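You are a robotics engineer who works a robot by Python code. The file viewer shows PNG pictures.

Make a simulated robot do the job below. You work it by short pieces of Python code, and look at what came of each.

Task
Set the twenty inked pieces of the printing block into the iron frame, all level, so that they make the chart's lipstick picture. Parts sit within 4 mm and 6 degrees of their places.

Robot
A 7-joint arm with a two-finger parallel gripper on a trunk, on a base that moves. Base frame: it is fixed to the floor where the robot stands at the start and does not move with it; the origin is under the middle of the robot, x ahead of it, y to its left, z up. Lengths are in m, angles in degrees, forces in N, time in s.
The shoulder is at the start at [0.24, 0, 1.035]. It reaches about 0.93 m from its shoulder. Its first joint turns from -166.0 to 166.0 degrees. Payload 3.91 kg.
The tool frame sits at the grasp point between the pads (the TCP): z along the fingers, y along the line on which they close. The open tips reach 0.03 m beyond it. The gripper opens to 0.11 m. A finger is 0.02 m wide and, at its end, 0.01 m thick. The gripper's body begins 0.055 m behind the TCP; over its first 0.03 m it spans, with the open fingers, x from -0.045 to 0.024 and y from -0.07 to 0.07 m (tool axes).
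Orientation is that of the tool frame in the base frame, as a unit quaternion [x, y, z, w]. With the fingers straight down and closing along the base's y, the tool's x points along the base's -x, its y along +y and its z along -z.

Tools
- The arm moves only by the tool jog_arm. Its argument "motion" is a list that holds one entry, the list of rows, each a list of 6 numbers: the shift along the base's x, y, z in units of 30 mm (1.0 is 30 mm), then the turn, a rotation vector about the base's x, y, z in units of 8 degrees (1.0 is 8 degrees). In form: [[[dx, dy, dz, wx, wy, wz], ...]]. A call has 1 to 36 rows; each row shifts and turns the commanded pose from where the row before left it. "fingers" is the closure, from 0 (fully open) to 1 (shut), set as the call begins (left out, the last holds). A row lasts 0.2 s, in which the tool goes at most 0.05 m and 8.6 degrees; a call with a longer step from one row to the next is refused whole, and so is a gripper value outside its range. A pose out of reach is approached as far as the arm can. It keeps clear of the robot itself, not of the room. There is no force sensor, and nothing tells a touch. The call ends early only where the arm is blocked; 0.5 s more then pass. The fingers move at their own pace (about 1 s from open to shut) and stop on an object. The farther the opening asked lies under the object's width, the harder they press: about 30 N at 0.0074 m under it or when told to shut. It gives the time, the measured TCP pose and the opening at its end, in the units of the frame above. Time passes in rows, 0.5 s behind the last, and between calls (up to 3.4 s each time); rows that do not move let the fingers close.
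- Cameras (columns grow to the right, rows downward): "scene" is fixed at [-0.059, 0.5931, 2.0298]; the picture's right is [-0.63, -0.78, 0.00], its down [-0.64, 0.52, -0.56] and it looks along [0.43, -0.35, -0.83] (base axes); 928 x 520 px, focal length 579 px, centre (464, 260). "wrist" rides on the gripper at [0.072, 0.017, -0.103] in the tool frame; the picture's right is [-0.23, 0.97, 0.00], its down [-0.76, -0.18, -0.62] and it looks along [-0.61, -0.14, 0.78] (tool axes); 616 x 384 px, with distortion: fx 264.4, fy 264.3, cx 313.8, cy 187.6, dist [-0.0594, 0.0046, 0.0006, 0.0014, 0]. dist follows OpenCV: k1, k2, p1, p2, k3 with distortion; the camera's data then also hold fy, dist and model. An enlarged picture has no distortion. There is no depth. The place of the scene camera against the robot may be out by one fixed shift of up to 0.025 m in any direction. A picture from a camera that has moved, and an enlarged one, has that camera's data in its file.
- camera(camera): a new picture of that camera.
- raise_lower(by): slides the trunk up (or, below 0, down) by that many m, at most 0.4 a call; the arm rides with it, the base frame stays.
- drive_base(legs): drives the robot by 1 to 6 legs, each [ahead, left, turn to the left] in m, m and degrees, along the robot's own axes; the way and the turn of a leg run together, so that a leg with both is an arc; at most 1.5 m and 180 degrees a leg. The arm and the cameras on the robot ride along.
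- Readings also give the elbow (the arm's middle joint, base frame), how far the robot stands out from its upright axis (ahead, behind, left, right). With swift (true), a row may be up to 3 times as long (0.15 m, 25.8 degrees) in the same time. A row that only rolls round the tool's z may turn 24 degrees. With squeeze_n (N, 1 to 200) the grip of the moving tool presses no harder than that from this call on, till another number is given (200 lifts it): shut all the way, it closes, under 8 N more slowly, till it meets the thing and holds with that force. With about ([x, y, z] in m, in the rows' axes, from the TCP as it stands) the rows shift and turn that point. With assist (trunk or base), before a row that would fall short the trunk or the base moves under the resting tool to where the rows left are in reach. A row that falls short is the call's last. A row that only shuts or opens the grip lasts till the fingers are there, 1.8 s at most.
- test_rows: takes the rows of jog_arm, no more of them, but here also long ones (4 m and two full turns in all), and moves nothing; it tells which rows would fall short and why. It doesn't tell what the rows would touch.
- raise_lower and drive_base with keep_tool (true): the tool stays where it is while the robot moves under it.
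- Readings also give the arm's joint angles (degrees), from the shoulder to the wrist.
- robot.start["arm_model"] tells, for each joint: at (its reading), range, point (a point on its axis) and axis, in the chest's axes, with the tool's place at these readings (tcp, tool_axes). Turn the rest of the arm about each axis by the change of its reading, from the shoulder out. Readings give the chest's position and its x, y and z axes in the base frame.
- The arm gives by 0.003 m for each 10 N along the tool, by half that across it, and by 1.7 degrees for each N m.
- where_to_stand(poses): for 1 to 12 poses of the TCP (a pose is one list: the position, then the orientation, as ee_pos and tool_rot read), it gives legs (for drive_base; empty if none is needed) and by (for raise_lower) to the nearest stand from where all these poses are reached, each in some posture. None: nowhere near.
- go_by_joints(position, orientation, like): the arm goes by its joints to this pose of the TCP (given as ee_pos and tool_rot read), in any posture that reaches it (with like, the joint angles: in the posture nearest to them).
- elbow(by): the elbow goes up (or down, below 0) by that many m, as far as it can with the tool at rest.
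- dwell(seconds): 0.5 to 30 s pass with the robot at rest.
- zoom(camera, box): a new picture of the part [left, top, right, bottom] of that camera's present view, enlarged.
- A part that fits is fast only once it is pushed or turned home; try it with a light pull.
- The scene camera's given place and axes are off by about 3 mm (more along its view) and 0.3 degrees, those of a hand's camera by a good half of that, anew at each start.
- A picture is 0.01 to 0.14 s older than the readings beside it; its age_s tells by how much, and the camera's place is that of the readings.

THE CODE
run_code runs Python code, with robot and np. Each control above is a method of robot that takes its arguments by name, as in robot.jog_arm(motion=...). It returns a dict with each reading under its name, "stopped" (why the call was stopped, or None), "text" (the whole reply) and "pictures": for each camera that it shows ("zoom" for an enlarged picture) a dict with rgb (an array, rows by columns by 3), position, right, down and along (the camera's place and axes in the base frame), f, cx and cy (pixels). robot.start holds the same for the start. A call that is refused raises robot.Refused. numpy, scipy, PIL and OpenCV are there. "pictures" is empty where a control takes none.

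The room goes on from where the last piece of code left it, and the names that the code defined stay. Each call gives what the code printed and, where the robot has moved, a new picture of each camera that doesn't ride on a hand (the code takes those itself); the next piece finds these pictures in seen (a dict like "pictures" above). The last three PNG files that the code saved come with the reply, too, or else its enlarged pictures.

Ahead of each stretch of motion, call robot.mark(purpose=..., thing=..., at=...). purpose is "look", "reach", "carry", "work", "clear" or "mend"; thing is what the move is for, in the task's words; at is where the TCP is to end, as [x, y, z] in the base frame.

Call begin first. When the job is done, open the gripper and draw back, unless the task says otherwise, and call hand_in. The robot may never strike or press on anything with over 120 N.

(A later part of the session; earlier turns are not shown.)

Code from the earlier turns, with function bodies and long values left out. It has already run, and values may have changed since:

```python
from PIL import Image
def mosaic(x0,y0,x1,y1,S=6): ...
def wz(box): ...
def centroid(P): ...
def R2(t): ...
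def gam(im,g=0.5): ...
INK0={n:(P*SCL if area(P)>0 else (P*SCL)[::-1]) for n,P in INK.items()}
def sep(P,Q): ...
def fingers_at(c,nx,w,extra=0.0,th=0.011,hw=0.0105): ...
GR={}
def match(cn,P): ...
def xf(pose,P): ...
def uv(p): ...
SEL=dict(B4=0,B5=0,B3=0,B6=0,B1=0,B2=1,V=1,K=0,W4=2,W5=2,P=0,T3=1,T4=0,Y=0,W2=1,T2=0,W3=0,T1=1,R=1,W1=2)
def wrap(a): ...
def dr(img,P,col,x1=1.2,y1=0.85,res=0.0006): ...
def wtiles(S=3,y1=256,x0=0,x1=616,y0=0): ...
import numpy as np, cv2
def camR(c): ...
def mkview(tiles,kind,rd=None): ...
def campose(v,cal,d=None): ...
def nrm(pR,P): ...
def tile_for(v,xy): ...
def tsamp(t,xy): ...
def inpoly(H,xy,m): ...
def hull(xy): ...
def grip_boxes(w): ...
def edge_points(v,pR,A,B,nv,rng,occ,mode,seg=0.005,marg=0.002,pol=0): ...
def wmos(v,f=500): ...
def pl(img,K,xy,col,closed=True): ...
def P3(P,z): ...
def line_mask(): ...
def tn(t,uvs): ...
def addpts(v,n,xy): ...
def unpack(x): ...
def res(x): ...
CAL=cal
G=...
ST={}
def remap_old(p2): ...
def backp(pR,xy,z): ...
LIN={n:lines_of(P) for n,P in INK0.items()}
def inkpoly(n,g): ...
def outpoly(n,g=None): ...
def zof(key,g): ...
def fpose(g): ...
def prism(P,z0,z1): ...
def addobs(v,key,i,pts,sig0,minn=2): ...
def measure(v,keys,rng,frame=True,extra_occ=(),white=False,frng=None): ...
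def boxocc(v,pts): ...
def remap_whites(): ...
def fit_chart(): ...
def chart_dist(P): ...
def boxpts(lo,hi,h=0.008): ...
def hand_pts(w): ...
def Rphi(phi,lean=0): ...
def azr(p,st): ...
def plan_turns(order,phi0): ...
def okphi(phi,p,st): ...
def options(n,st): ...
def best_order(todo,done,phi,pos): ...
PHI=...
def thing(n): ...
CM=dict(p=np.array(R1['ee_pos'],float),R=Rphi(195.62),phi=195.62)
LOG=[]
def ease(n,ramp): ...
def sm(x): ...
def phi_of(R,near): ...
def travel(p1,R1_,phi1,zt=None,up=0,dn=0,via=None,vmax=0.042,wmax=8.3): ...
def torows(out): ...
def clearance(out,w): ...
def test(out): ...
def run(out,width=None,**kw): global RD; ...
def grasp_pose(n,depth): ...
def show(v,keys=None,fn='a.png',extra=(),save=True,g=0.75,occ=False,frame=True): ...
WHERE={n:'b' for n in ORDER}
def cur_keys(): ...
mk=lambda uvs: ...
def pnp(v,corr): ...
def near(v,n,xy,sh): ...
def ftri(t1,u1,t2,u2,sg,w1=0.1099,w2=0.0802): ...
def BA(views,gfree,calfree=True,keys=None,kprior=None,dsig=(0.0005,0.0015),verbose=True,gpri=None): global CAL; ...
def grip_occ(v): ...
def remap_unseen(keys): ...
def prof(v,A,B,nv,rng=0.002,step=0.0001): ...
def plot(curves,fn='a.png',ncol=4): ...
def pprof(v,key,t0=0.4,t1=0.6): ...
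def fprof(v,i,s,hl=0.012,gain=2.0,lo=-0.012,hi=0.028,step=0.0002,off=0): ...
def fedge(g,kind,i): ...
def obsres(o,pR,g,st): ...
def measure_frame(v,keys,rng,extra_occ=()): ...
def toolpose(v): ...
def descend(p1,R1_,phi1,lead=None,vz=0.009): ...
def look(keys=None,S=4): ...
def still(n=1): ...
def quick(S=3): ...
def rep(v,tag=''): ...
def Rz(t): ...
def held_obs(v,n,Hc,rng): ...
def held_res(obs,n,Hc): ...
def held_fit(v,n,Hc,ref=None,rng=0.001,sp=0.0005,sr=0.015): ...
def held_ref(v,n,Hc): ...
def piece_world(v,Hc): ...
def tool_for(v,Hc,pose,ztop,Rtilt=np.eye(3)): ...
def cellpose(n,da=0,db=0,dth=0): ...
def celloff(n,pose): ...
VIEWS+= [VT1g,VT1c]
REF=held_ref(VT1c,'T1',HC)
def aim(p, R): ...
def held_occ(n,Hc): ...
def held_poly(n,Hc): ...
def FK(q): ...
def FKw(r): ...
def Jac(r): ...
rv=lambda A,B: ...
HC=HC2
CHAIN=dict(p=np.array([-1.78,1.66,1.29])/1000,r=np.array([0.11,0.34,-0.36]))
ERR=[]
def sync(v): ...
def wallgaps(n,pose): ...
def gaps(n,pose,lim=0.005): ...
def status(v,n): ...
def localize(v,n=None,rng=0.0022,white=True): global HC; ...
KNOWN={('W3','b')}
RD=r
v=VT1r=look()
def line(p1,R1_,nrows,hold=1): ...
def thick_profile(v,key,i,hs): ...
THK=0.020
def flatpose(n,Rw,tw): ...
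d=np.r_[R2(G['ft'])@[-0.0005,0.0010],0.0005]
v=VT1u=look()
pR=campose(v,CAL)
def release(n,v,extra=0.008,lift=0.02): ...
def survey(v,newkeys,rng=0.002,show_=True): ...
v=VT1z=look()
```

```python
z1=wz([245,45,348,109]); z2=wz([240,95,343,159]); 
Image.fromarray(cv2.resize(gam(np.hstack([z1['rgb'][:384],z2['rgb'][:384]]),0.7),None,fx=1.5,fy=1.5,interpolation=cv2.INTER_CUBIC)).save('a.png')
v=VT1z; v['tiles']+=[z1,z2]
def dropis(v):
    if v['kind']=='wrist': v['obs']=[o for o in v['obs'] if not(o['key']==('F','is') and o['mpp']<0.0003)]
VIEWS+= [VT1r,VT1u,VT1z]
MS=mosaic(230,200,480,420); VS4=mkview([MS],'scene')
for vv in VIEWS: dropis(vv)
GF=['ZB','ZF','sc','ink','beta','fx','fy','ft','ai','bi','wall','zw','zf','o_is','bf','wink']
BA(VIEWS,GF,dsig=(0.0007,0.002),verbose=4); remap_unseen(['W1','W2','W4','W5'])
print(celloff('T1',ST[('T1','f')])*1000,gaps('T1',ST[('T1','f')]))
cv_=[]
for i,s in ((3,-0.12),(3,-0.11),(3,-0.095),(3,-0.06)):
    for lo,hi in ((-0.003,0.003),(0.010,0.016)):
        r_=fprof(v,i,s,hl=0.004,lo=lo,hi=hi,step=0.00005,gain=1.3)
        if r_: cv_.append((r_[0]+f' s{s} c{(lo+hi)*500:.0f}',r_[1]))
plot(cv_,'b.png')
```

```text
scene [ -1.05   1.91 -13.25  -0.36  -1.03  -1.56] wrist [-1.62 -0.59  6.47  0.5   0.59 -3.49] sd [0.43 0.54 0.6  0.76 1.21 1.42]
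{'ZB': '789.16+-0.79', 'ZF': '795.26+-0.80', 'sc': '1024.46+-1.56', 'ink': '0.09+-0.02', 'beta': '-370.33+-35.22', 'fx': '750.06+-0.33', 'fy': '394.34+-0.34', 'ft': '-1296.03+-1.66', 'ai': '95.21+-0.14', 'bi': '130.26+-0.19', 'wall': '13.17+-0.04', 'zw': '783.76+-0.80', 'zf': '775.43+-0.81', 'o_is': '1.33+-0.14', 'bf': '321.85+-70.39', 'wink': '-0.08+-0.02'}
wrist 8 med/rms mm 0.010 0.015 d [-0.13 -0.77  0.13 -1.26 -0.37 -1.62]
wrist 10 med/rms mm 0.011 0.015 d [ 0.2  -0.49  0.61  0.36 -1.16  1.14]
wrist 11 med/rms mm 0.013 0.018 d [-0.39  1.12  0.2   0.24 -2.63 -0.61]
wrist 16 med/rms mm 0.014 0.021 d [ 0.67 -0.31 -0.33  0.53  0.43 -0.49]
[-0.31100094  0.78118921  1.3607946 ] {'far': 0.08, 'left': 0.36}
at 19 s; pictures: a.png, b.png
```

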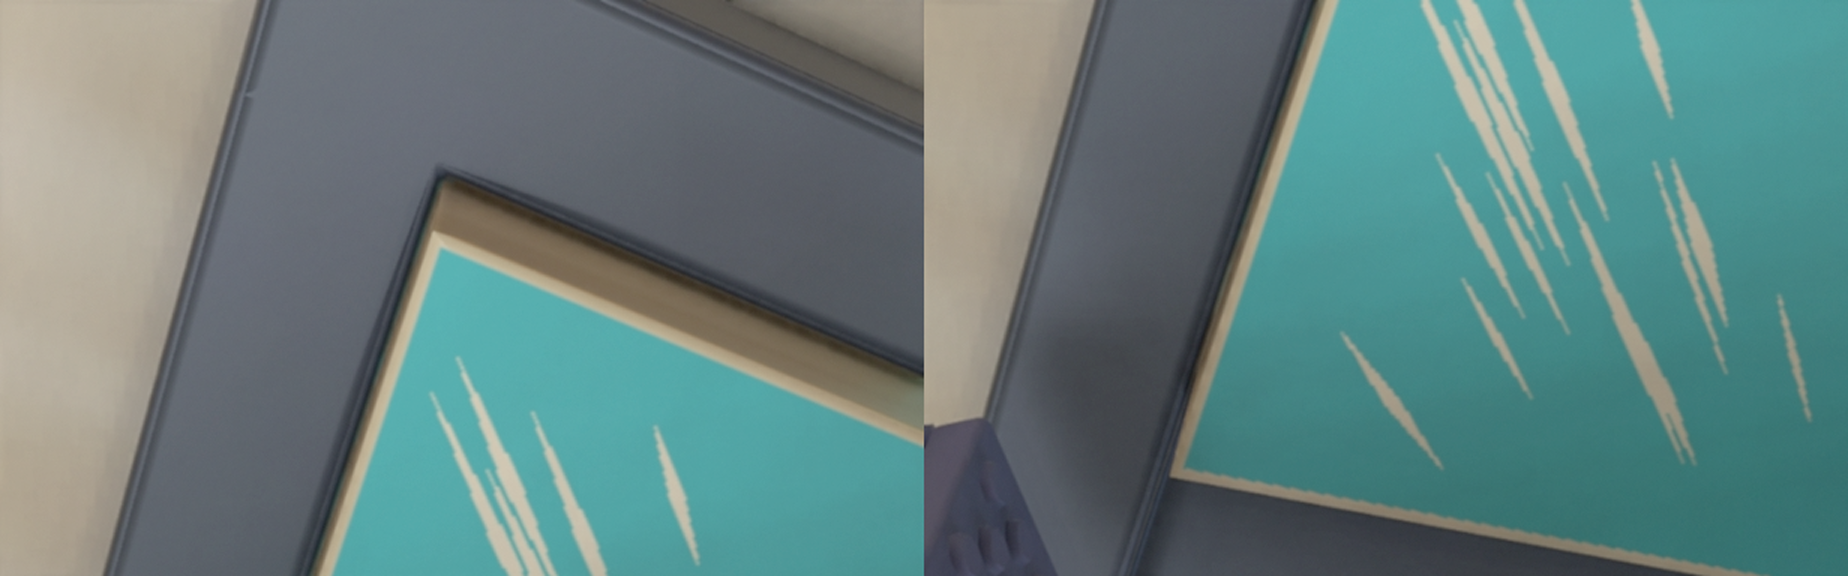

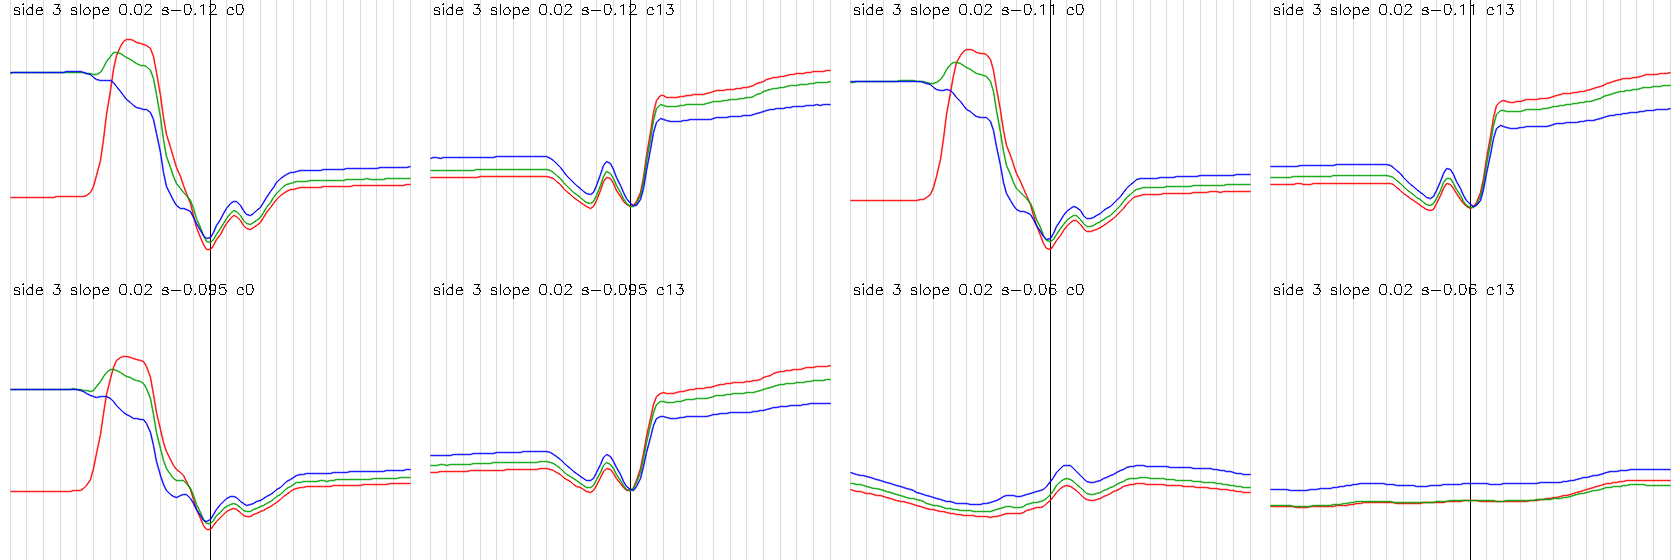

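```python
def to_pick(n,via=None,margin=0.014,up=0,zt=None,hover=0.015):
    p,Rg,ph,wd=grasp_pose(n,-hover)
    out=travel(p,Rg,ph,zt=zt or max(CM['p'][2],G['ZF']+0.03+0.028),up=up,dn=0,via=via); out=out+[out[-1]]*2
    cl=clearance(out,wd+margin); ts=test(out); print(n,'rows',len(out),'phi',round(ph),'chart',cl,ts)
    assert 'every row' in ts and cl>0.008
    robot.mark(purpose='reach',thing=thing(n),at=grasp_pose(n,0.006)[0].round(4).tolist())
    run(out,wd+margin)
    v=look(); survey(v,[(n,'b')]); sync(v); PV[n]=[v]
    return v
PV={}
def grab(n,depth=0.006,force=15):
    global HC,REF
    v=PV[n][-1]; ne=[o for o in v['obs'] if o['key']==(n,'b')]; assert len(ne)>=3
    p,Rg,ph,wd=grasp_pose(n,depth)
    F=fingers_at(p[:2],Rg[:2,1],RD['gripper_width'],0,th=0.013)
    room=sorted((round(float(min(sep(f,xf(ST[(m,'b')],outpoly(m))) for f in F)),4),m) for m in WHERE if WHERE[m]=='b')[:2]; print('  room',room); assert room[0][0]>0.003
    out=descend(p,Rg,ph,vz=0.008); run(out+[out[-1]])
    run(still(1),0.0,squeeze_n=force)
    return inhand(n,wd)
def inhand(n,wd):
    global HC,REF
    v=look(); nc=n+'c'; ST[(nc,'b')]=ST[(n,'b')].copy()
    for D_ in (INK0,LIN): D_[nc]=D_[n]
    keys=[k_ for k_ in cur_keys() if (k_[0][0]!='W' or k_ in KNOWN) and k_[0]!=n]+[(nc,'b')]
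    for rg in (0.0022,0.0008):
        measure(v,keys,rg,frame=False,white=True); measure_frame(v,cur_keys(),rg); dropis(v)
        BA([v],[],calfree=False,keys=[(nc,'b')],kprior={(nc,'b'):0.002},dsig=(0.001,0.002),verbose=rg<0.001)
    pc,Rc=campose(v,CAL); po=ST[(nc,'b')]; HC=(Rc.T@Rz(po[2]),Rc.T@(np.r_[po[:2],G['ZB']]-pc)); REF=held_ref(v,n,HC)
    WHERE[n]='h'; sync(v); PV[n].append(v); c_=GR[n][SEL[n]]['c']
    print('  width %.1f of %.1f, depth %.2f, moved'%(RD['gripper_width']*1000,wd*1000,(G['ZB']+0.03-CM['p'][2])*1000),((xf(po,c_)-xf(ST[(n,'b')],c_))*1000).round(2),np.degrees(po[2]-ST[(n,'b')][2]).round(2),'cam sd',(v['sd']*1000).round(2))
    show(v,extra=[held_poly(n,HC)],fn='g.png')
    return v
def carry(n,entry,via=None,above=0.004,zt=None,up=2,floor_ref=None):
    v=PV[n][-1]
    p,Rg=tool_for(v,HC,entry,G['ZF']+THK+above); ph=phi_of(Rg,PHI[n][1])
    out=travel(p,Rg,ph,zt=zt or p[2]+0.014,up=up,dn=0,via=via); out=out+[out[-1]]*2
    cl=clearance(out,RD['gripper_width']); ts=test(out); print(n,'carry rows',len(out),'phi',round(ph),'chart',cl,ts)
    assert 'every row' in ts and cl>0.008
    robot.mark(purpose='carry',thing=thing(n),at=tool_for(v,HC,cellpose(n),G['ZF'])[0].round(4).tolist())
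    run(out)
    return check(n)
def check(n):
    v=look(); localize(v,n); sync(v); PV[n].append(v); status(v,n); offedges(v); show(v,extra=[held_poly(n,HC)]); return v
def offedges(v):
    pR=campose(v,CAL); bad=[(o['key'],o['i'],round(float(obsres(o,pR,G,ST).mean()*1000),2)) for o in v['obs'] if abs(obsres(o,pR,G,ST).mean())>0.00015 and o['key']!=('F','is')]
    if bad: print('   off edges',bad)
def localize(v,n=None,rng=0.0022,white=True):
    global HC
    occ=[]
    if n: HC,_=held_fit(v,n,HC,REF); occ=[held_occ(n,HC)]
    keys=[k_ for k_ in cur_keys() if k_[0][0]!='W' or k_ in KNOWN]
    for rg in (rng,0.0012,0.0008):
        measure(v,keys,rg,frame=False,extra_occ=occ,white=white); measure_frame(v,cur_keys(),rg,occ); dropis(v)
        BA([v],[],calfree=False,keys=[],dsig=(0.001,0.002),verbose=rg<0.001)
v=to_pick('B5')
```

```text
B5 rows 12 phi -3 chart 0.071 every row is in reach
t=21.4 rows=12 stopped=None pos=[0.5809, 0.6373, 0.8351] err=[ 2.5 -3.9  0.9] [ 0.11 -0.   -0.1 ] w=0.0553 J=[6.0, 108.5, -102.4, 111.7, -76.7, 72.1, 120.2] elbow=[0.7064, 0.3142, 1.1404] chestz=1.0351
wrist 4 med/rms mm 0.015 0.018 d [-0.   -0.    0.75 -0.53  0.58  0.  ]
   ('B5', 'b') shift [-0.2   0.95] 0.04 deg sd [1.03 1.04 2.45]
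  true-cmd [ 1.92 -3.58  0.45] [ 0.1   0.07 -0.  ]  chain [ 1.48 -0.42  0.51] [-0.27  0.15  0.04]
at 21 s; pictures: scene, a.png
```

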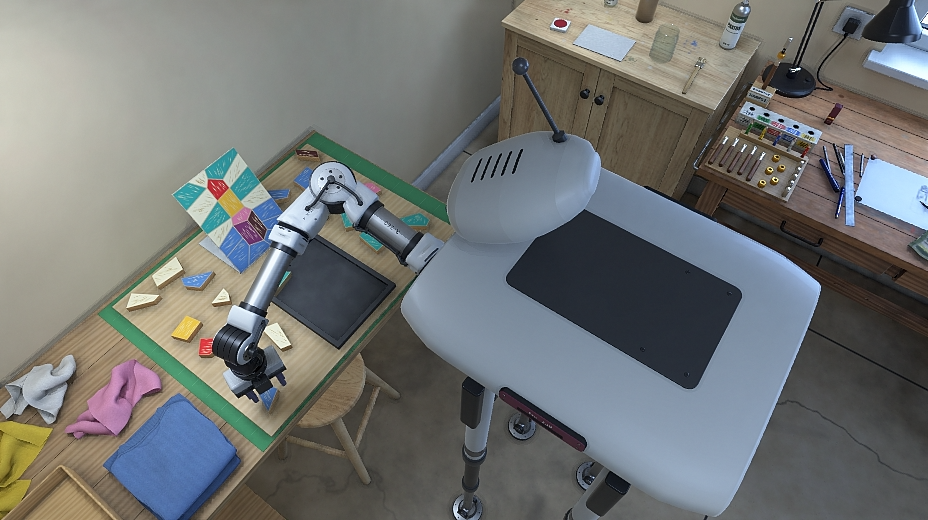

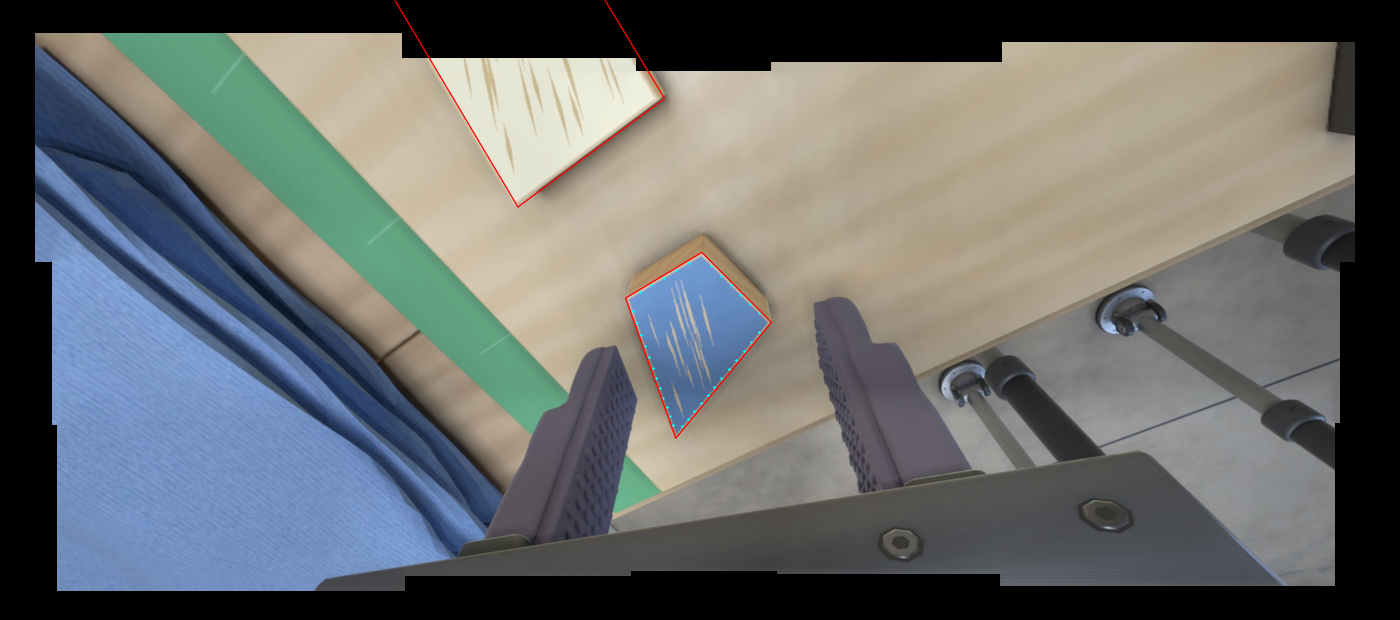

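```python
grab('B5')
print(gaps('B5',cellpose('B5')))
v=carry('B5',cellpose('B5',0,0.0015),above=-0.002,zt=G['ZF']+0.03-0.006+0.034)
```

```text
room [(0.0069, 'B5'), (0.0391, 'W5')]
t=22.7 rows=6 stopped=None pos=[0.5766, 0.643, 0.815] err=[-1.6  0.8  1.8] [ 0.11 -0.   -0.03] w=0.0553 J=[4.5, 106.8, -104.6, 110.9, -78.7, 70.7, 120.9] elbow=[0.7072, 0.3251, 1.1325] chestz=1.0352
t=24.1 rows=1 stopped=None pos=[0.5766, 0.643, 0.8149] err=[-1.6  0.8  1.7] [ 0.11 -0.   -0.03] w=0.0404 J=[4.5, 106.9, -104.6, 110.9, -78.7, 70.7, 120.9] elbow=[0.7072, 0.3251, 1.1325] chestz=1.0351
wrist 4 med/rms mm 0.006 0.011 d [ 0.03 -0.05 -1.14 -0.47 -0.65  0.01]
  ref res [(0, 17, 0.024), (1, 17, -0.0), (2, 9, 0.004), (3, 8, -0.002)]
  true-cmd [-1.43  0.92  1.02] [ 0.03  0.06 -0.07]  chain [0.05 0.5  1.53] [-0.24  0.22 -0.02]
  width 40.4 of 41.2, depth 4.98, moved [-0.94  1.1 ] -0.06 cam sd [0.9  0.9  0.26 1.81 1.9  2.  ]
{'near': 0.86}
B5 carry rows 19 phi 106 chart 0.255 every row is in reach
t=28.0 rows=19 stopped=None pos=[0.6546, 0.3336, 0.8362] err=[-1.6  0.6 -2.1] [ 0.16 -0.08  0.14] w=0.0404 J=[65.1, 103.2, -93.1, 142.2, -84.4, 77.7, -14.1] elbow=[0.6273, -0.0227, 1.117] chestz=1.0345
  held: edges [(0, 17), (1, 17), (2, 9), (3, 8)] slip mm [-0.02 -0.01 -0.01] deg [-0.    0.01  0.02] chi 0.04
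wrist 6 med/rms mm 0.101 0.224 d [ 0.86  0.87 -0.43 -0.92  0.66  0.92]
  true-cmd [-2.51  1.17 -2.02] [-0.06 -0.12  0.23]  chain [-2.46  1.67 -0.49] [-0.3   0.1   0.21]
  B5: off [-1.74 -0.54] 0.25deg, under 15.96 above floor, tilt [-0.08 -0.09], tips 10.94 over tops, gaps {'near': 0.26} cam sd [0.26 0.48 0.5  1.7  1.3  1.12]
   off edges [(('F', 'it'), 0, 0.16), (('F', 'if'), 0, -0.71)]
at 28 s; pictures: scene, g.png, a.png
```

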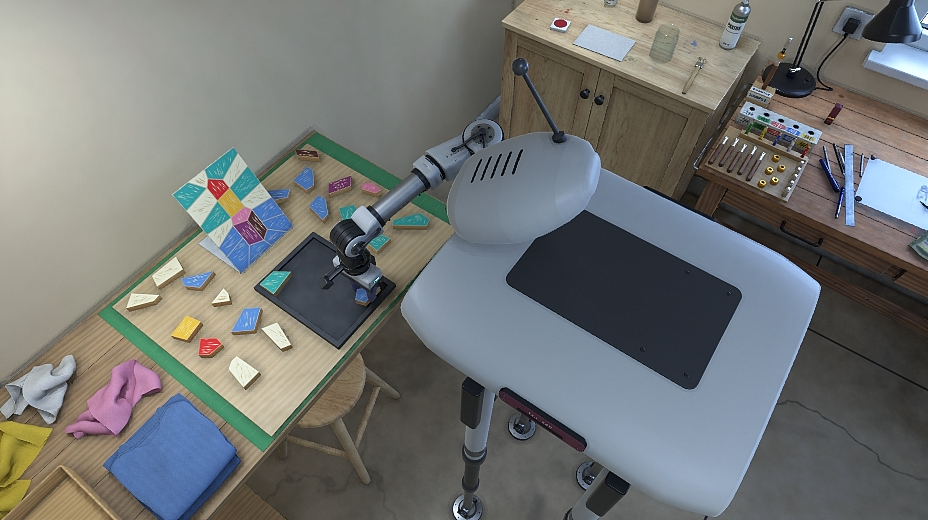

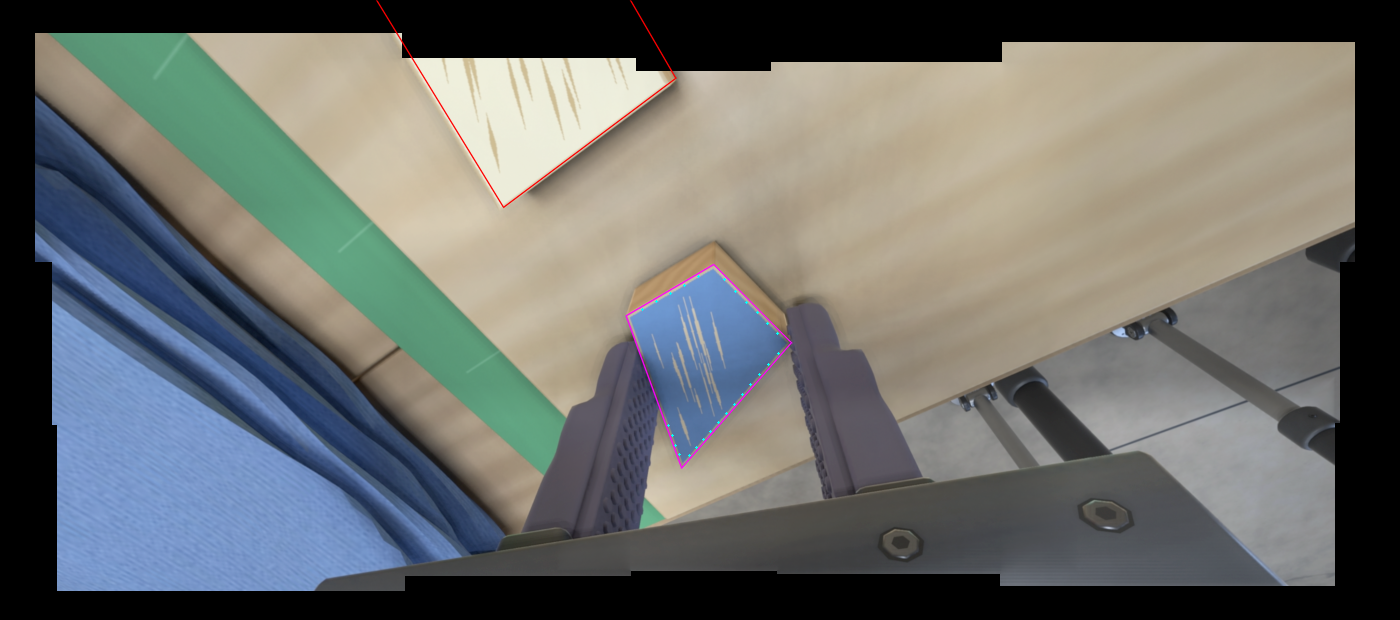

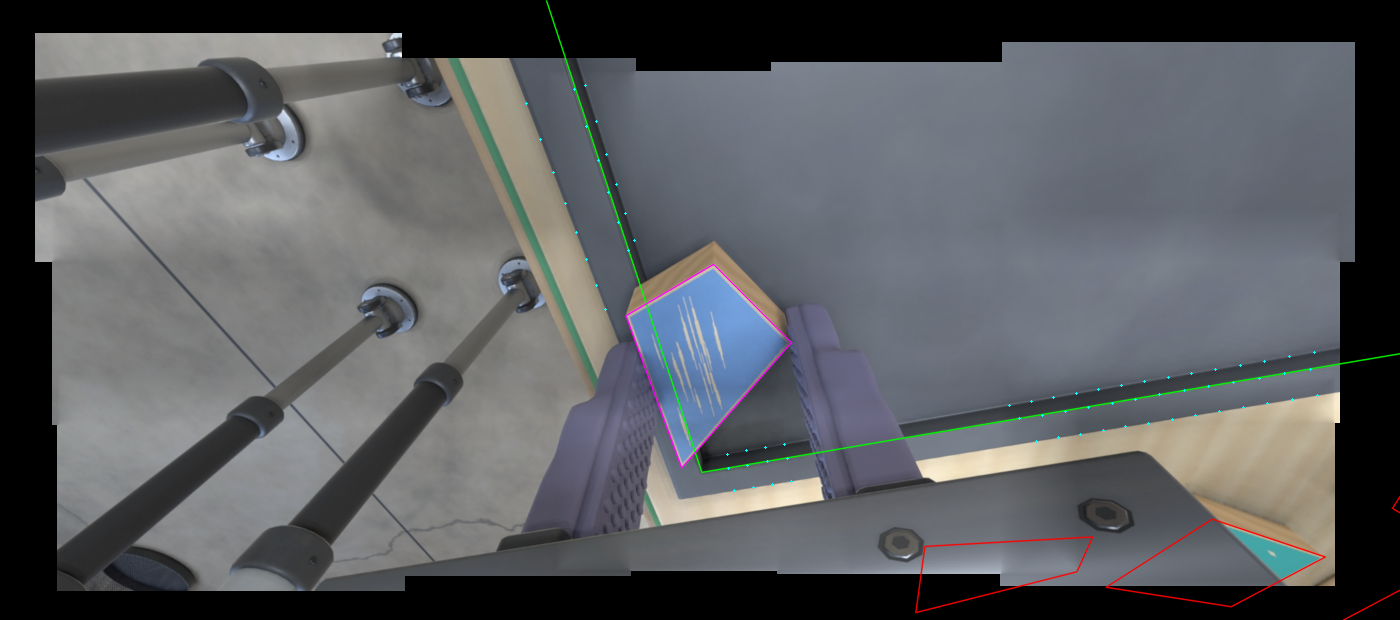

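```python
print(RD['joint angles'])
r=robot.dwell(seconds=1.0); RD=r; print(r['t'],r['ee_pos'],r['joint angles'],r['tool_rot'])
v=check('B5')
cv_=[]
for i,s in ((0,-0.02),(0,-0.005),(1,-0.11),(1,-0.03)):
    for lo,hi in ((-0.008,0.002),(0.008,0.018)):
        r_=fprof(v,i,s,hl=0.004,lo=lo,hi=hi,step=0.0001,gain=1.5)
        if r_: cv_.append((r_[0]+f' s{s} c{(lo+hi)*500:.0f}',r_[1]))
plot(cv_,'b.png')
```

```text
[65.1, 103.2, -93.1, 142.2, -84.4, 77.7, -14.1]
29.0 [0.6545, 0.3337, 0.8363] [65.0, 103.2, -93.1, 142.1, -84.4, 77.7, -14.0] [0.602, 0.798, 0.002, 0.0]
  held: edges [(0, 17), (1, 17), (2, 9), (3, 8)] slip mm [-0.    0.    0.01] deg [0.01 0.01 0.01] chi 0.05
wrist 6 med/rms mm 0.098 0.223 d [ 0.85  0.87 -0.47 -0.89  0.68  0.9 ]
  true-cmd [-0.04  0.12  0.15] [ 0.02  0.01 -0.08]  chain [-2.5   1.79 -0.34] [-0.28  0.11  0.13]
  B5: off [-1.89 -0.55] 0.18deg, under 16.11 above floor, tilt [-0.05 -0.09], tips 11.09 over tops, gaps {'near': 0.27} cam sd [0.26 0.48 0.5  1.7  1.3  1.13]
   off edges [(('F', 'it'), 0, 0.17), (('F', 'if'), 0, -0.7)]
at 29 s; pictures: scene, a.png, b.png
```

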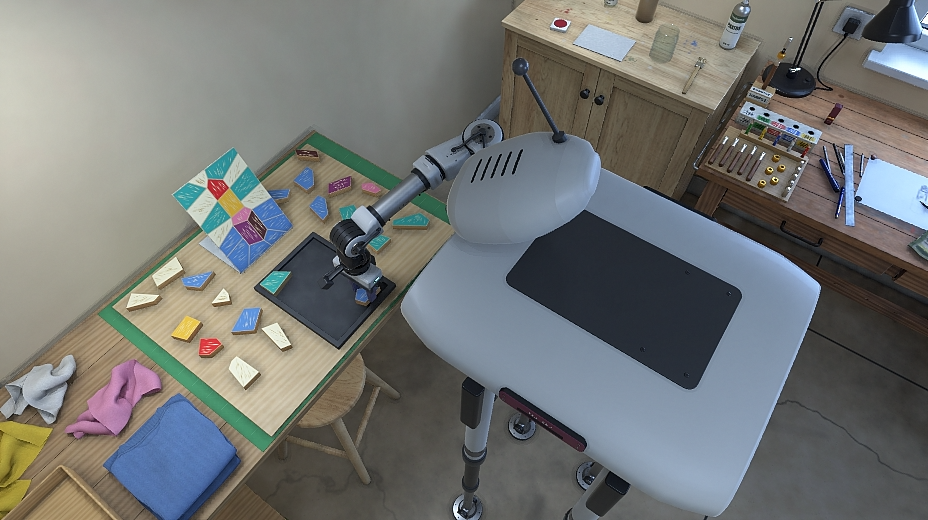

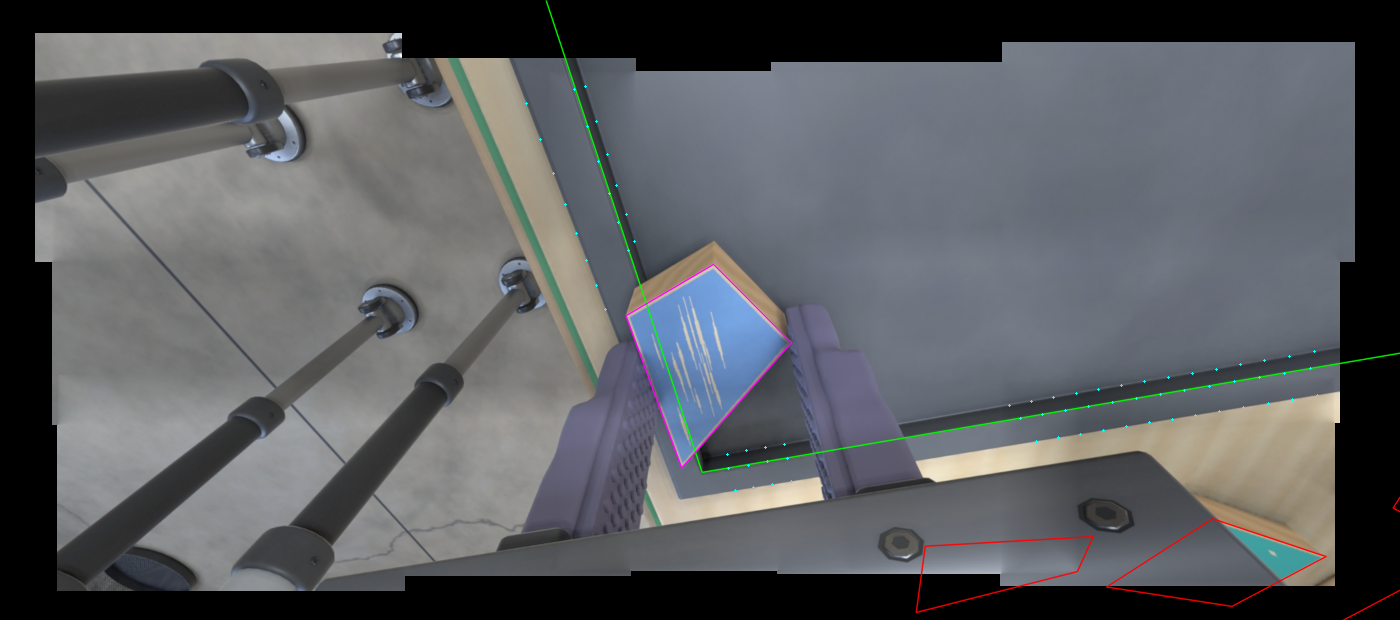

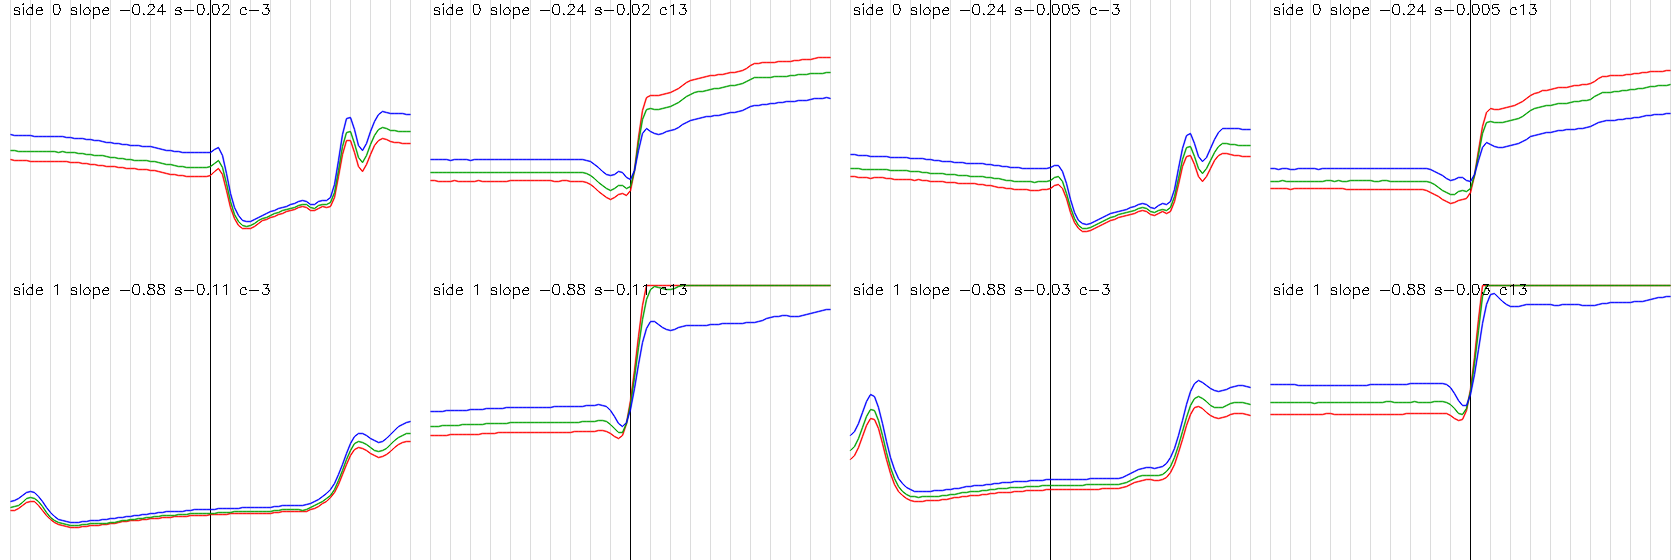

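```python
def fedge(g,kind,i):
    h=g['bi'] if i%2==0 else g['ai']
    if kind=='if': return h+g['o_if'],g['zf']
    if kind in('ot','of'): return h+g['wall'],g['zw']
    if kind=='it': return h,g['zw']
    return h+g['o_is'],g['zw']+g['o_is']
G['o_if']=-0.0008; G['zf']+=0.001; GF.append('o_if')
def wallpos(i): return G['bi'] if i%2==0 else G['ai']
VIEWS.append(v); BA(VIEWS,GF,dsig=(0.0007,0.002),verbose=1); remap_unseen(['W1','W2','W4','W5']); offedges(v); status(v,'B5')
for i,(cm,r) in enumerate(LOG): print(i,r['t'],r['joint angles'],cm['p'].round(4))
for e in ERR: print((e[2]['p']*1000).round(2),e[2]['r'].round(2),e[3])
S=[(0,[-1.1,1.0,2.7,-0.16,0.31,-0.1]),(1,[-1.9,1.5,0.9,0.18,0.2,-0.17]),(3,[-1.7,1.1,1.3,0.17,-0.14,0.18]),(4,[1.7,2.4,1.0,-0.5,0.02,0.1]),(9,[-0.44,3.16,0.06,-0.37,0.08,0.04]),(10,[1.7,-1.4,0.5,-0.27,0.15,0.04]),(12,[0.9,-0.6,1.5,-0.24,0.22,-0.02]),(13,[-2.5,1.79,-0.34,-0.28,0.11,0.13])]
mean=np.mean([s[1] for s in S],0); print(mean)
for i,e in S:
    r=LOG[i][1]; J=Jac(r); J[:3]*=1000; e=np.array(e)-mean
    dq=np.linalg.pinv(J)@e; ns=np.linalg.svd(J)[2][-1]
    print(i,'dq err',dq.round(2),'moved',(np.array(r['joint angles'])-LOG[i-1 if i not in(3,12) else i-2][1]['joint angles']).round(1) if i else '', 'null',ns.round(2))
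```

```text
scene [ -0.51   1.51 -13.71  -0.83  -1.24  -0.86] wrist [-1.45 -0.71  6.38  0.65  0.37 -3.11] sd [0.4  0.53 0.6  0.75 1.16 1.32]
{'ZB': '789.08+-0.79', 'ZF': '795.18+-0.80', 'sc': '1024.86+-1.50', 'ink': '0.10+-0.02', 'beta': '-402.74+-34.29', 'fx': '750.09+-0.32', 'fy': '394.26+-0.33', 'ft': '-1296.52+-1.53', 'ai': '95.40+-0.13', 'bi': '130.45+-0.18', 'wall': '13.03+-0.04', 'zw': '783.78+-0.79', 'zf': '776.33+-0.81', 'o_is': '1.52+-0.13', 'bf': '-64.52+-64.89', 'wink': '-0.09+-0.02', 'o_if': '-1.06+-0.08'}
wrist 6 med/rms mm 0.024 0.055 d [ 0.66  0.4  -0.47 -0.06  0.47  1.26]
  B5: off [-1.75 -0.58] 0.20deg, under 16.11 above floor, tilt [-0.   -0.12], tips 11.09 over tops, gaps {'near': 0.36} cam sd [0.41 0.49 0.48 1.63 1.33 1.2 ]
0 5.3 [25.2, 108.4, -95.4, 128.9, -78.4, 74.5, 28.7] [0.5909 0.5269 0.8487]
1 7.3 [19.4, 104.8, -101.2, 124.3, -84.0, 72.4, 25.0] [0.5949 0.5564 0.8137]
2 7.8 [19.3, 105.1, -101.1, 124.4, -83.8, 72.8, 24.6] [0.5949 0.5564 0.8137]
3 9.2 [19.4, 105.2, -101.1, 124.4, -83.8, 72.8, 24.5] [0.5949 0.5564 0.8137]
4 12.1 [32.7, 105.0, -103.2, 98.0, -77.4, 76.0, 26.7] [0.8272 0.4849 0.8329]
5 13.6 [32.8, 103.9, -103.9, 98.7, -78.3, 74.5, 27.7] [0.8283 0.4868 0.8191]
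6 15.9 [32.6, 103.8, -104.0, 98.3, -78.4, 74.6, 27.7] [0.8292 0.4885 0.8179]
7 16.6 [32.5, 103.9, -104.0, 98.2, -78.3, 74.6, 27.6] [0.8286 0.4877 0.8224]
8 17.4 [32.3, 103.9, -103.9, 97.8, -78.1, 74.9, 27.3] [0.8296 0.489  0.8202]
9 18.9 [32.5, 105.2, -102.4, 97.6, -76.4, 76.3, 27.0] [0.8297 0.4886 0.8405]
10 21.4 [6.0, 108.5, -102.4, 111.7, -76.7, 72.1, 120.2] [0.5784 0.6412 0.8342]
11 22.7 [4.5, 106.8, -104.6, 110.9, -78.7, 70.7, 120.9] [0.5782 0.6422 0.8132]
12 24.1 [4.5, 106.9, -104.6, 110.9, -78.7, 70.7, 120.9] [0.5782 0.6422 0.8132]
13 28.0 [65.1, 103.2, -93.1, 142.2, -84.4, 77.7, -14.1] [0.6562 0.333  0.8383]
[1.71 2.43 0.98] [-0.5   0.02  0.1 ] [32.7, 105.0, -103.2, 98.0, -77.4, 76.0, 26.7]
[0.39 2.35 1.56] [-0.26 -0.07  0.08] [32.8, 103.9, -103.9, 98.7, -78.3, 74.5, 27.7]
[0.41 2.27 1.57] [-0.25 -0.06  0.08] [32.8, 103.9, -103.9, 98.7, -78.3, 74.5, 27.7]
[-0.56  1.1   3.27] [-0.25 -0.14 -0.03] [32.6, 103.8, -104.0, 98.3, -78.4, 74.6, 27.7]
[-0.33  1.67  0.54] [-0.22 -0.1   0.02] [32.5, 103.9, -104.0, 98.2, -78.3, 74.6, 27.6]
[-0.28  1.2   0.85] [-0.31  0.03  0.06] [32.3, 103.9, -103.9, 97.8, -78.1, 74.9, 27.3]
[-0.44  3.16  0.06] [-0.37  0.08  0.04] [32.5, 105.2, -102.4, 97.6, -76.4, 76.3, 27.0]
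[ 1.48 -0.42  0.51] [-0.27  0.15  0.04] [6.0, 108.5, -102.4, 111.7, -76.7, 72.1, 120.2]
[0.05 0.5  1.53] [-0.24  0.22 -0.02] [4.5, 106.9, -104.6, 110.9, -78.7, 70.7, 120.9]
[-2.46  1.67 -0.49] [-0.3   0.1   0.21] [65.1, 103.2, -93.1, 142.2, -84.4, 77.7, -14.1]
[-2.5   1.79 -0.34] [-0.28  0.11  0.13] [65.0, 103.2, -93.1, 142.1, -84.4, 77.7, -14.0]
[-0.4175   1.11875  0.9525  -0.18375  0.11875  0.025  ]
0 dq err [0.11 0.05 0.29 0.01 0.37 0.08 0.02] moved  null [ 0.06 -0.62  0.32 -0.   -0.33  0.61  0.13]
1 dq err [ 0.08 -0.07  0.07  0.27 -0.21 -0.29  0.45] moved [-5.8 -3.6 -5.8 -4.6 -5.6 -2.1 -3.7] null [ 0.12 -0.6   0.36 -0.   -0.34  0.61  0.07]
3 dq err [ 0.06  0.1   0.07  0.44 -0.43 -0.23  0.35] moved [ 0.   0.4  0.1  0.1  0.2  0.4 -0.5] null [ 0.12 -0.6   0.36 -0.   -0.34  0.61  0.07]
4 dq err [-0.46  0.   -0.15 -0.63 -0.02  0.29 -0.24] moved [ 13.3  -0.2  -2.1 -26.4   6.4   3.2   2.2] null [-0.12  0.5  -0.48  0.    0.48 -0.51 -0.12]
9 dq err [-0.44 -0.05 -0.16 -0.28 -0.08  0.09  0.13] moved [ 0.2  1.3  1.5 -0.2  1.7  1.4 -0.3] null [-0.11  0.5  -0.48  0.    0.48 -0.5  -0.12]
10 dq err [ 0.46  0.   -0.02  0.2   0.   -0.01 -0.29] moved [-26.5   3.3   0.   14.1  -0.3  -4.2  93.2] null [ 0.13 -0.55  0.42 -0.   -0.42  0.55  0.14]
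12 dq err [ 0.35  0.04  0.08  0.13  0.15  0.04 -0.21] moved [-1.5 -1.6 -2.2 -0.8 -2.  -1.4  0.7] null [ 0.15 -0.54  0.43 -0.   -0.43  0.55  0.12]
13 dq err [-0.24 -0.01 -0.22  0.28 -0.25 -0.05  0.41] moved [  60.6   -3.7   11.5   31.3   -5.7    7.  -135. ] null [-0.04  0.66 -0.24  0.    0.24 -0.66 -0.07]
at 29 s; pictures: none, as the robot has not moved
```

```python
CMEAN=np.array([-0.0004,0.0011,0.0009])
def lower(n,pose,h,k=0.5,vz=0.005):
    v=PV[n][-1]; p,Rg=tool_for(v,HC,pose,G['ZF']+h); pred=k*(CMEAN-CHAIN['p']); print('  move',((p-CM['p'])*1000).round(2),'pred',(pred*1000).round(2))
    out=descend(p-pred,Rg,phi_of(Rg,CM['phi']),lead=2,vz=vz); run(out+[out[-1]]); return check(n)
def slide(n,pose,h,over=(0,0),rows=2):
    v=PV[n][-1]; p,Rg=tool_for(v,HC,pose,G['ZF']+h); p=p+np.r_[R2(G['ft'])@np.array(over,float),0]; print('  move',((p-CM['p'])*1000).round(2),rv(Rg,CM['R']).round(2))
    run(line(p,Rg,rows)); return check(n)
CM['p'],CM['R']=toolpose(v)
v=lower('B5',cellpose('B5',0,0.0008),0.0018)
```

```text
move [  1.9   -1.3  -14.32] pred [ 1.05 -0.34  0.62]
t=30.2 rows=5 stopped=None pos=[0.654, 0.3314, 0.8225] err=[-0.5 -1.7  1.1] [ 0.28 -0.15  0.26] w=0.0404 J=[64.6, 102.3, -95.8, 142.0, -87.0, 76.7, -13.7] elbow=[0.6328, -0.0221, 1.1031] chestz=1.0345
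  held: edges [(0, 17), (1, 17), (2, 9), (3, 8)] slip mm [ 0.05  0.02 -0.11] deg [ 0.01  0.01 -0.  ] chi 0.04
wrist 5 med/rms mm 0.047 0.072 d [ 0.54  0.1  -1.24  0.11 -0.   -0.29]
  true-cmd [ 0.04 -0.23  0.4 ] [ 0.09 -0.07  0.19]  chain [-2.46  1.56  0.05] [-0.19  0.04  0.32]
  B5: off [-0.38 -0.04] 0.19deg, under 1.45 above floor, tilt [ 0.08 -0.11], tips -3.43 over tops, gaps {'near': 0.91} cam sd [0.25 0.55 0.48 1.72 1.35 1.14]
at 30 s; pictures: scene, a.png
```

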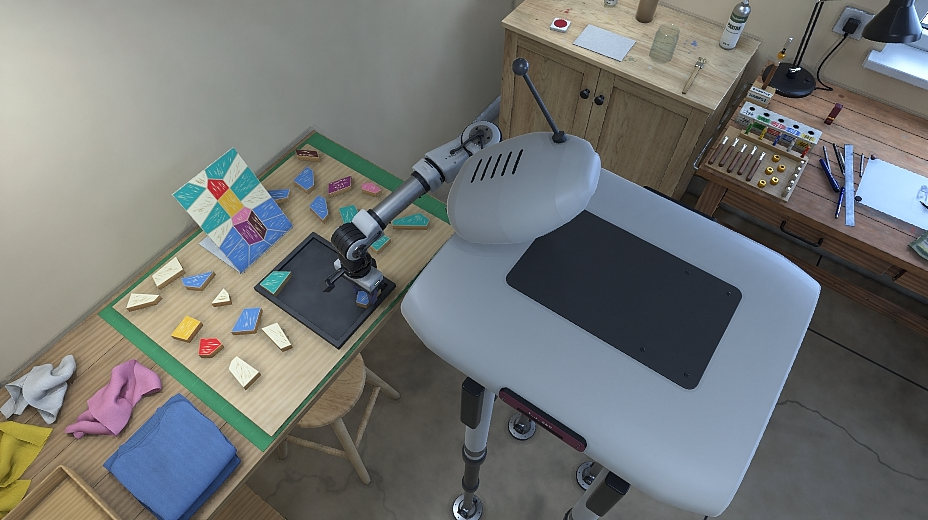

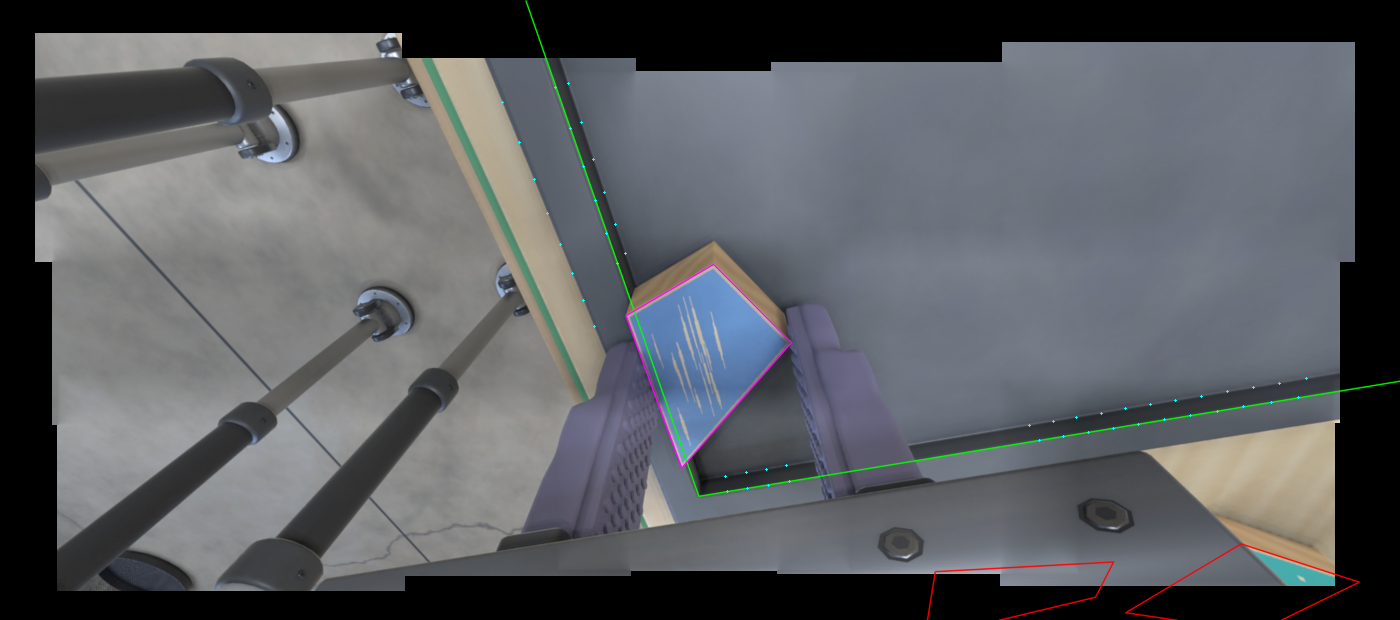

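```python
g0=wallgaps('B5',cellpose('B5'))
v=slide('B5',cellpose('B5',0,-g0[0]),0.0005,over=(0,-0.0004))
```

```text
move [-1.12 -0.67 -0.96] [-0.1   0.08 -0.19]
t=31.2 rows=3 stopped=None pos=[0.6543, 0.3317, 0.8206] err=[ 0.9 -0.6 -0.2] [ 0.15  0.23 -0.15] w=0.0404 J=[64.6, 102.2, -96.0, 141.8, -86.6, 76.8, -13.6] elbow=[0.6305, -0.0175, 1.1066] chestz=1.0345
  held: edges [(0, 17), (1, 17), (2, 9), (3, 8)] slip mm [ 0.01  0.01 -0.01] deg [-0.   -0.01  0.  ] chi 0.04
wrist 5 med/rms mm 0.052 0.072 d [-0.74  0.12 -0.88  0.37  0.36 -0.86]
  true-cmd [ 0.74  0.1  -0.3 ] [ 0.02  0.5  -0.23]  chain [-1.72  1.66 -0.25] [-0.17  0.54  0.09]
  B5: off [-0.03 -1.01] -0.23deg, under 0.23 above floor, tilt [0.14 0.48], tips -4.90 over tops, gaps {'near': -0.16} cam sd [0.25 0.55 0.48 1.72 1.35 1.15]
at 31 s; pictures: scene, a.png
```

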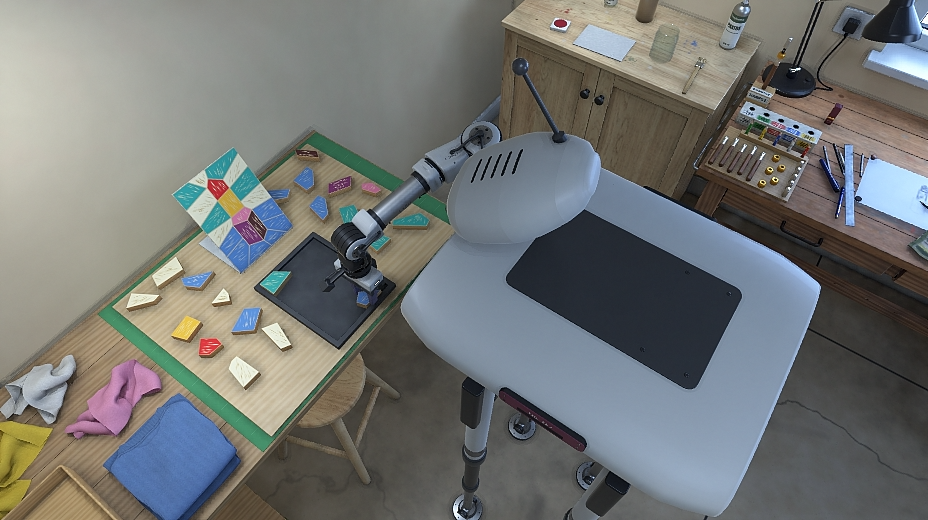

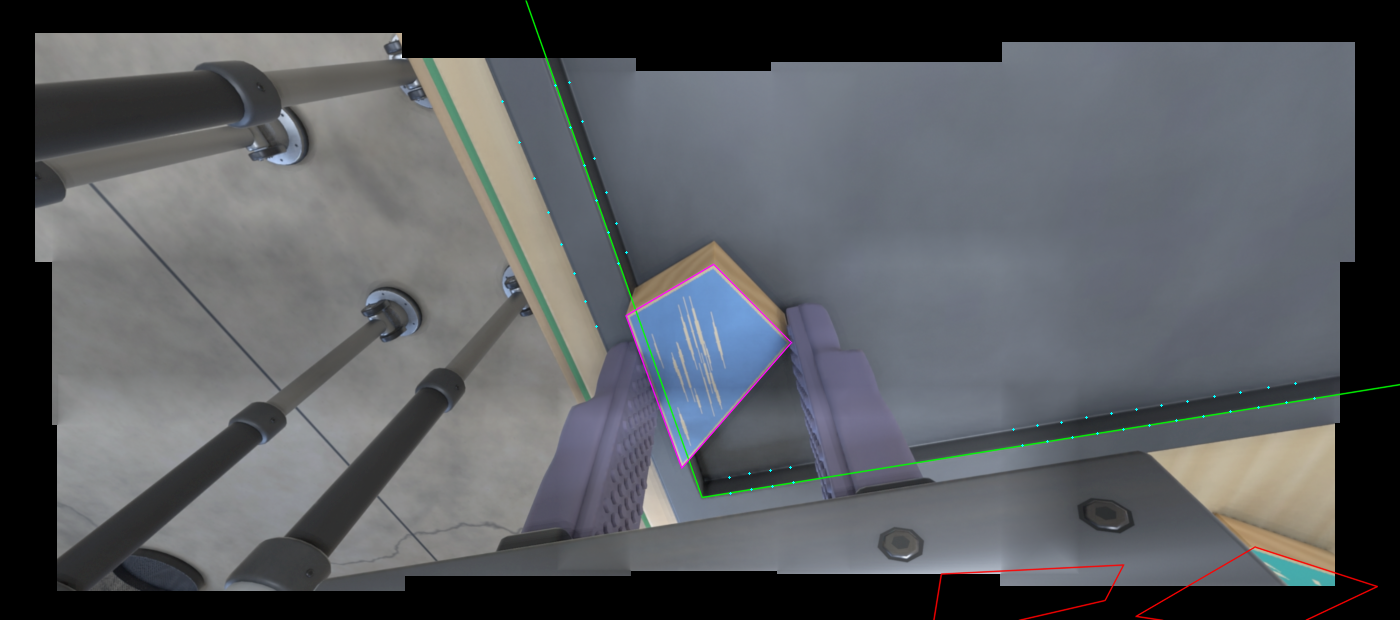

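```python
def finish(n,**kw):
    release(n,PV[n][-1],**kw)
    v=look(); fk=[k_ for k_ in cur_keys() if k_[1]=='f']
    survey(v,[(n,'f')],show_=False); dropis(v); sync(v); PV[n].append(v); VIEWS.append(v)
    of=celloff(n,ST[(n,'f')]); print('  SET',n,(of[:2]*1000).round(2),np.degrees(of[2]).round(2),gaps(n,ST[(n,'f')])); show(v,fn='z.png')
finish('B5')
v=to_pick('T2')
```

```text
t=32.8 rows=5 stopped=None pos=[0.6534, 0.3314, 0.8407] err=[-0.7 -1.   0.2] [ 0.13 -0.27  0.07] w=0.0487 J=[65.4, 103.5, -92.3, 141.9, -83.0, 78.0, -14.4] elbow=[0.6297, -0.0217, 1.1173] chestz=1.0345
wrist 10 med/rms mm 0.033 0.059 d [ 0.48  0.14 -0.34 -0.65 -0.    1.72]
   ('B5', 'f') shift [0.13 1.19] 0.37 deg sd [0.06 0.13 1.62]
  true-cmd [-0.23  0.96  1.25] [ 0.07 -0.04  0.06]  chain [-1.95  2.62  1.01] [-0.11  0.5   0.15]
  SET B5 [-1.14 -0.56] 0.14 {'near': 0.4}
T2 rows 12 phi 49 chart 0.246 every row is in reach
t=35.5 rows=12 stopped=None pos=[0.7667, 0.0827, 0.8338] err=[-1.3 -2.3 -0.3] [-0.16 -0.2  -0.19] w=0.0592 J=[94.9, 102.7, -96.5, 120.9, -82.5, 78.0, -8.9] elbow=[0.4752, -0.1182, 1.1096] chestz=1.0335
wrist 7 med/rms mm 0.011 0.016 d [ 0.79  1.   -0.04  1.01  0.12 -0.2 ]
   ('T2', 'b') shift [-0.17 -0.11] 0.03 deg sd [0.18 0.08 1.83]
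  true-cmd [ 0.16 -0.24 -0.15] [-0.17 -0.07 -0.21]  chain [-1.8   2.38  0.86] [-0.28  0.43 -0.06]
at 36 s; pictures: scene, z.png, a.png
```

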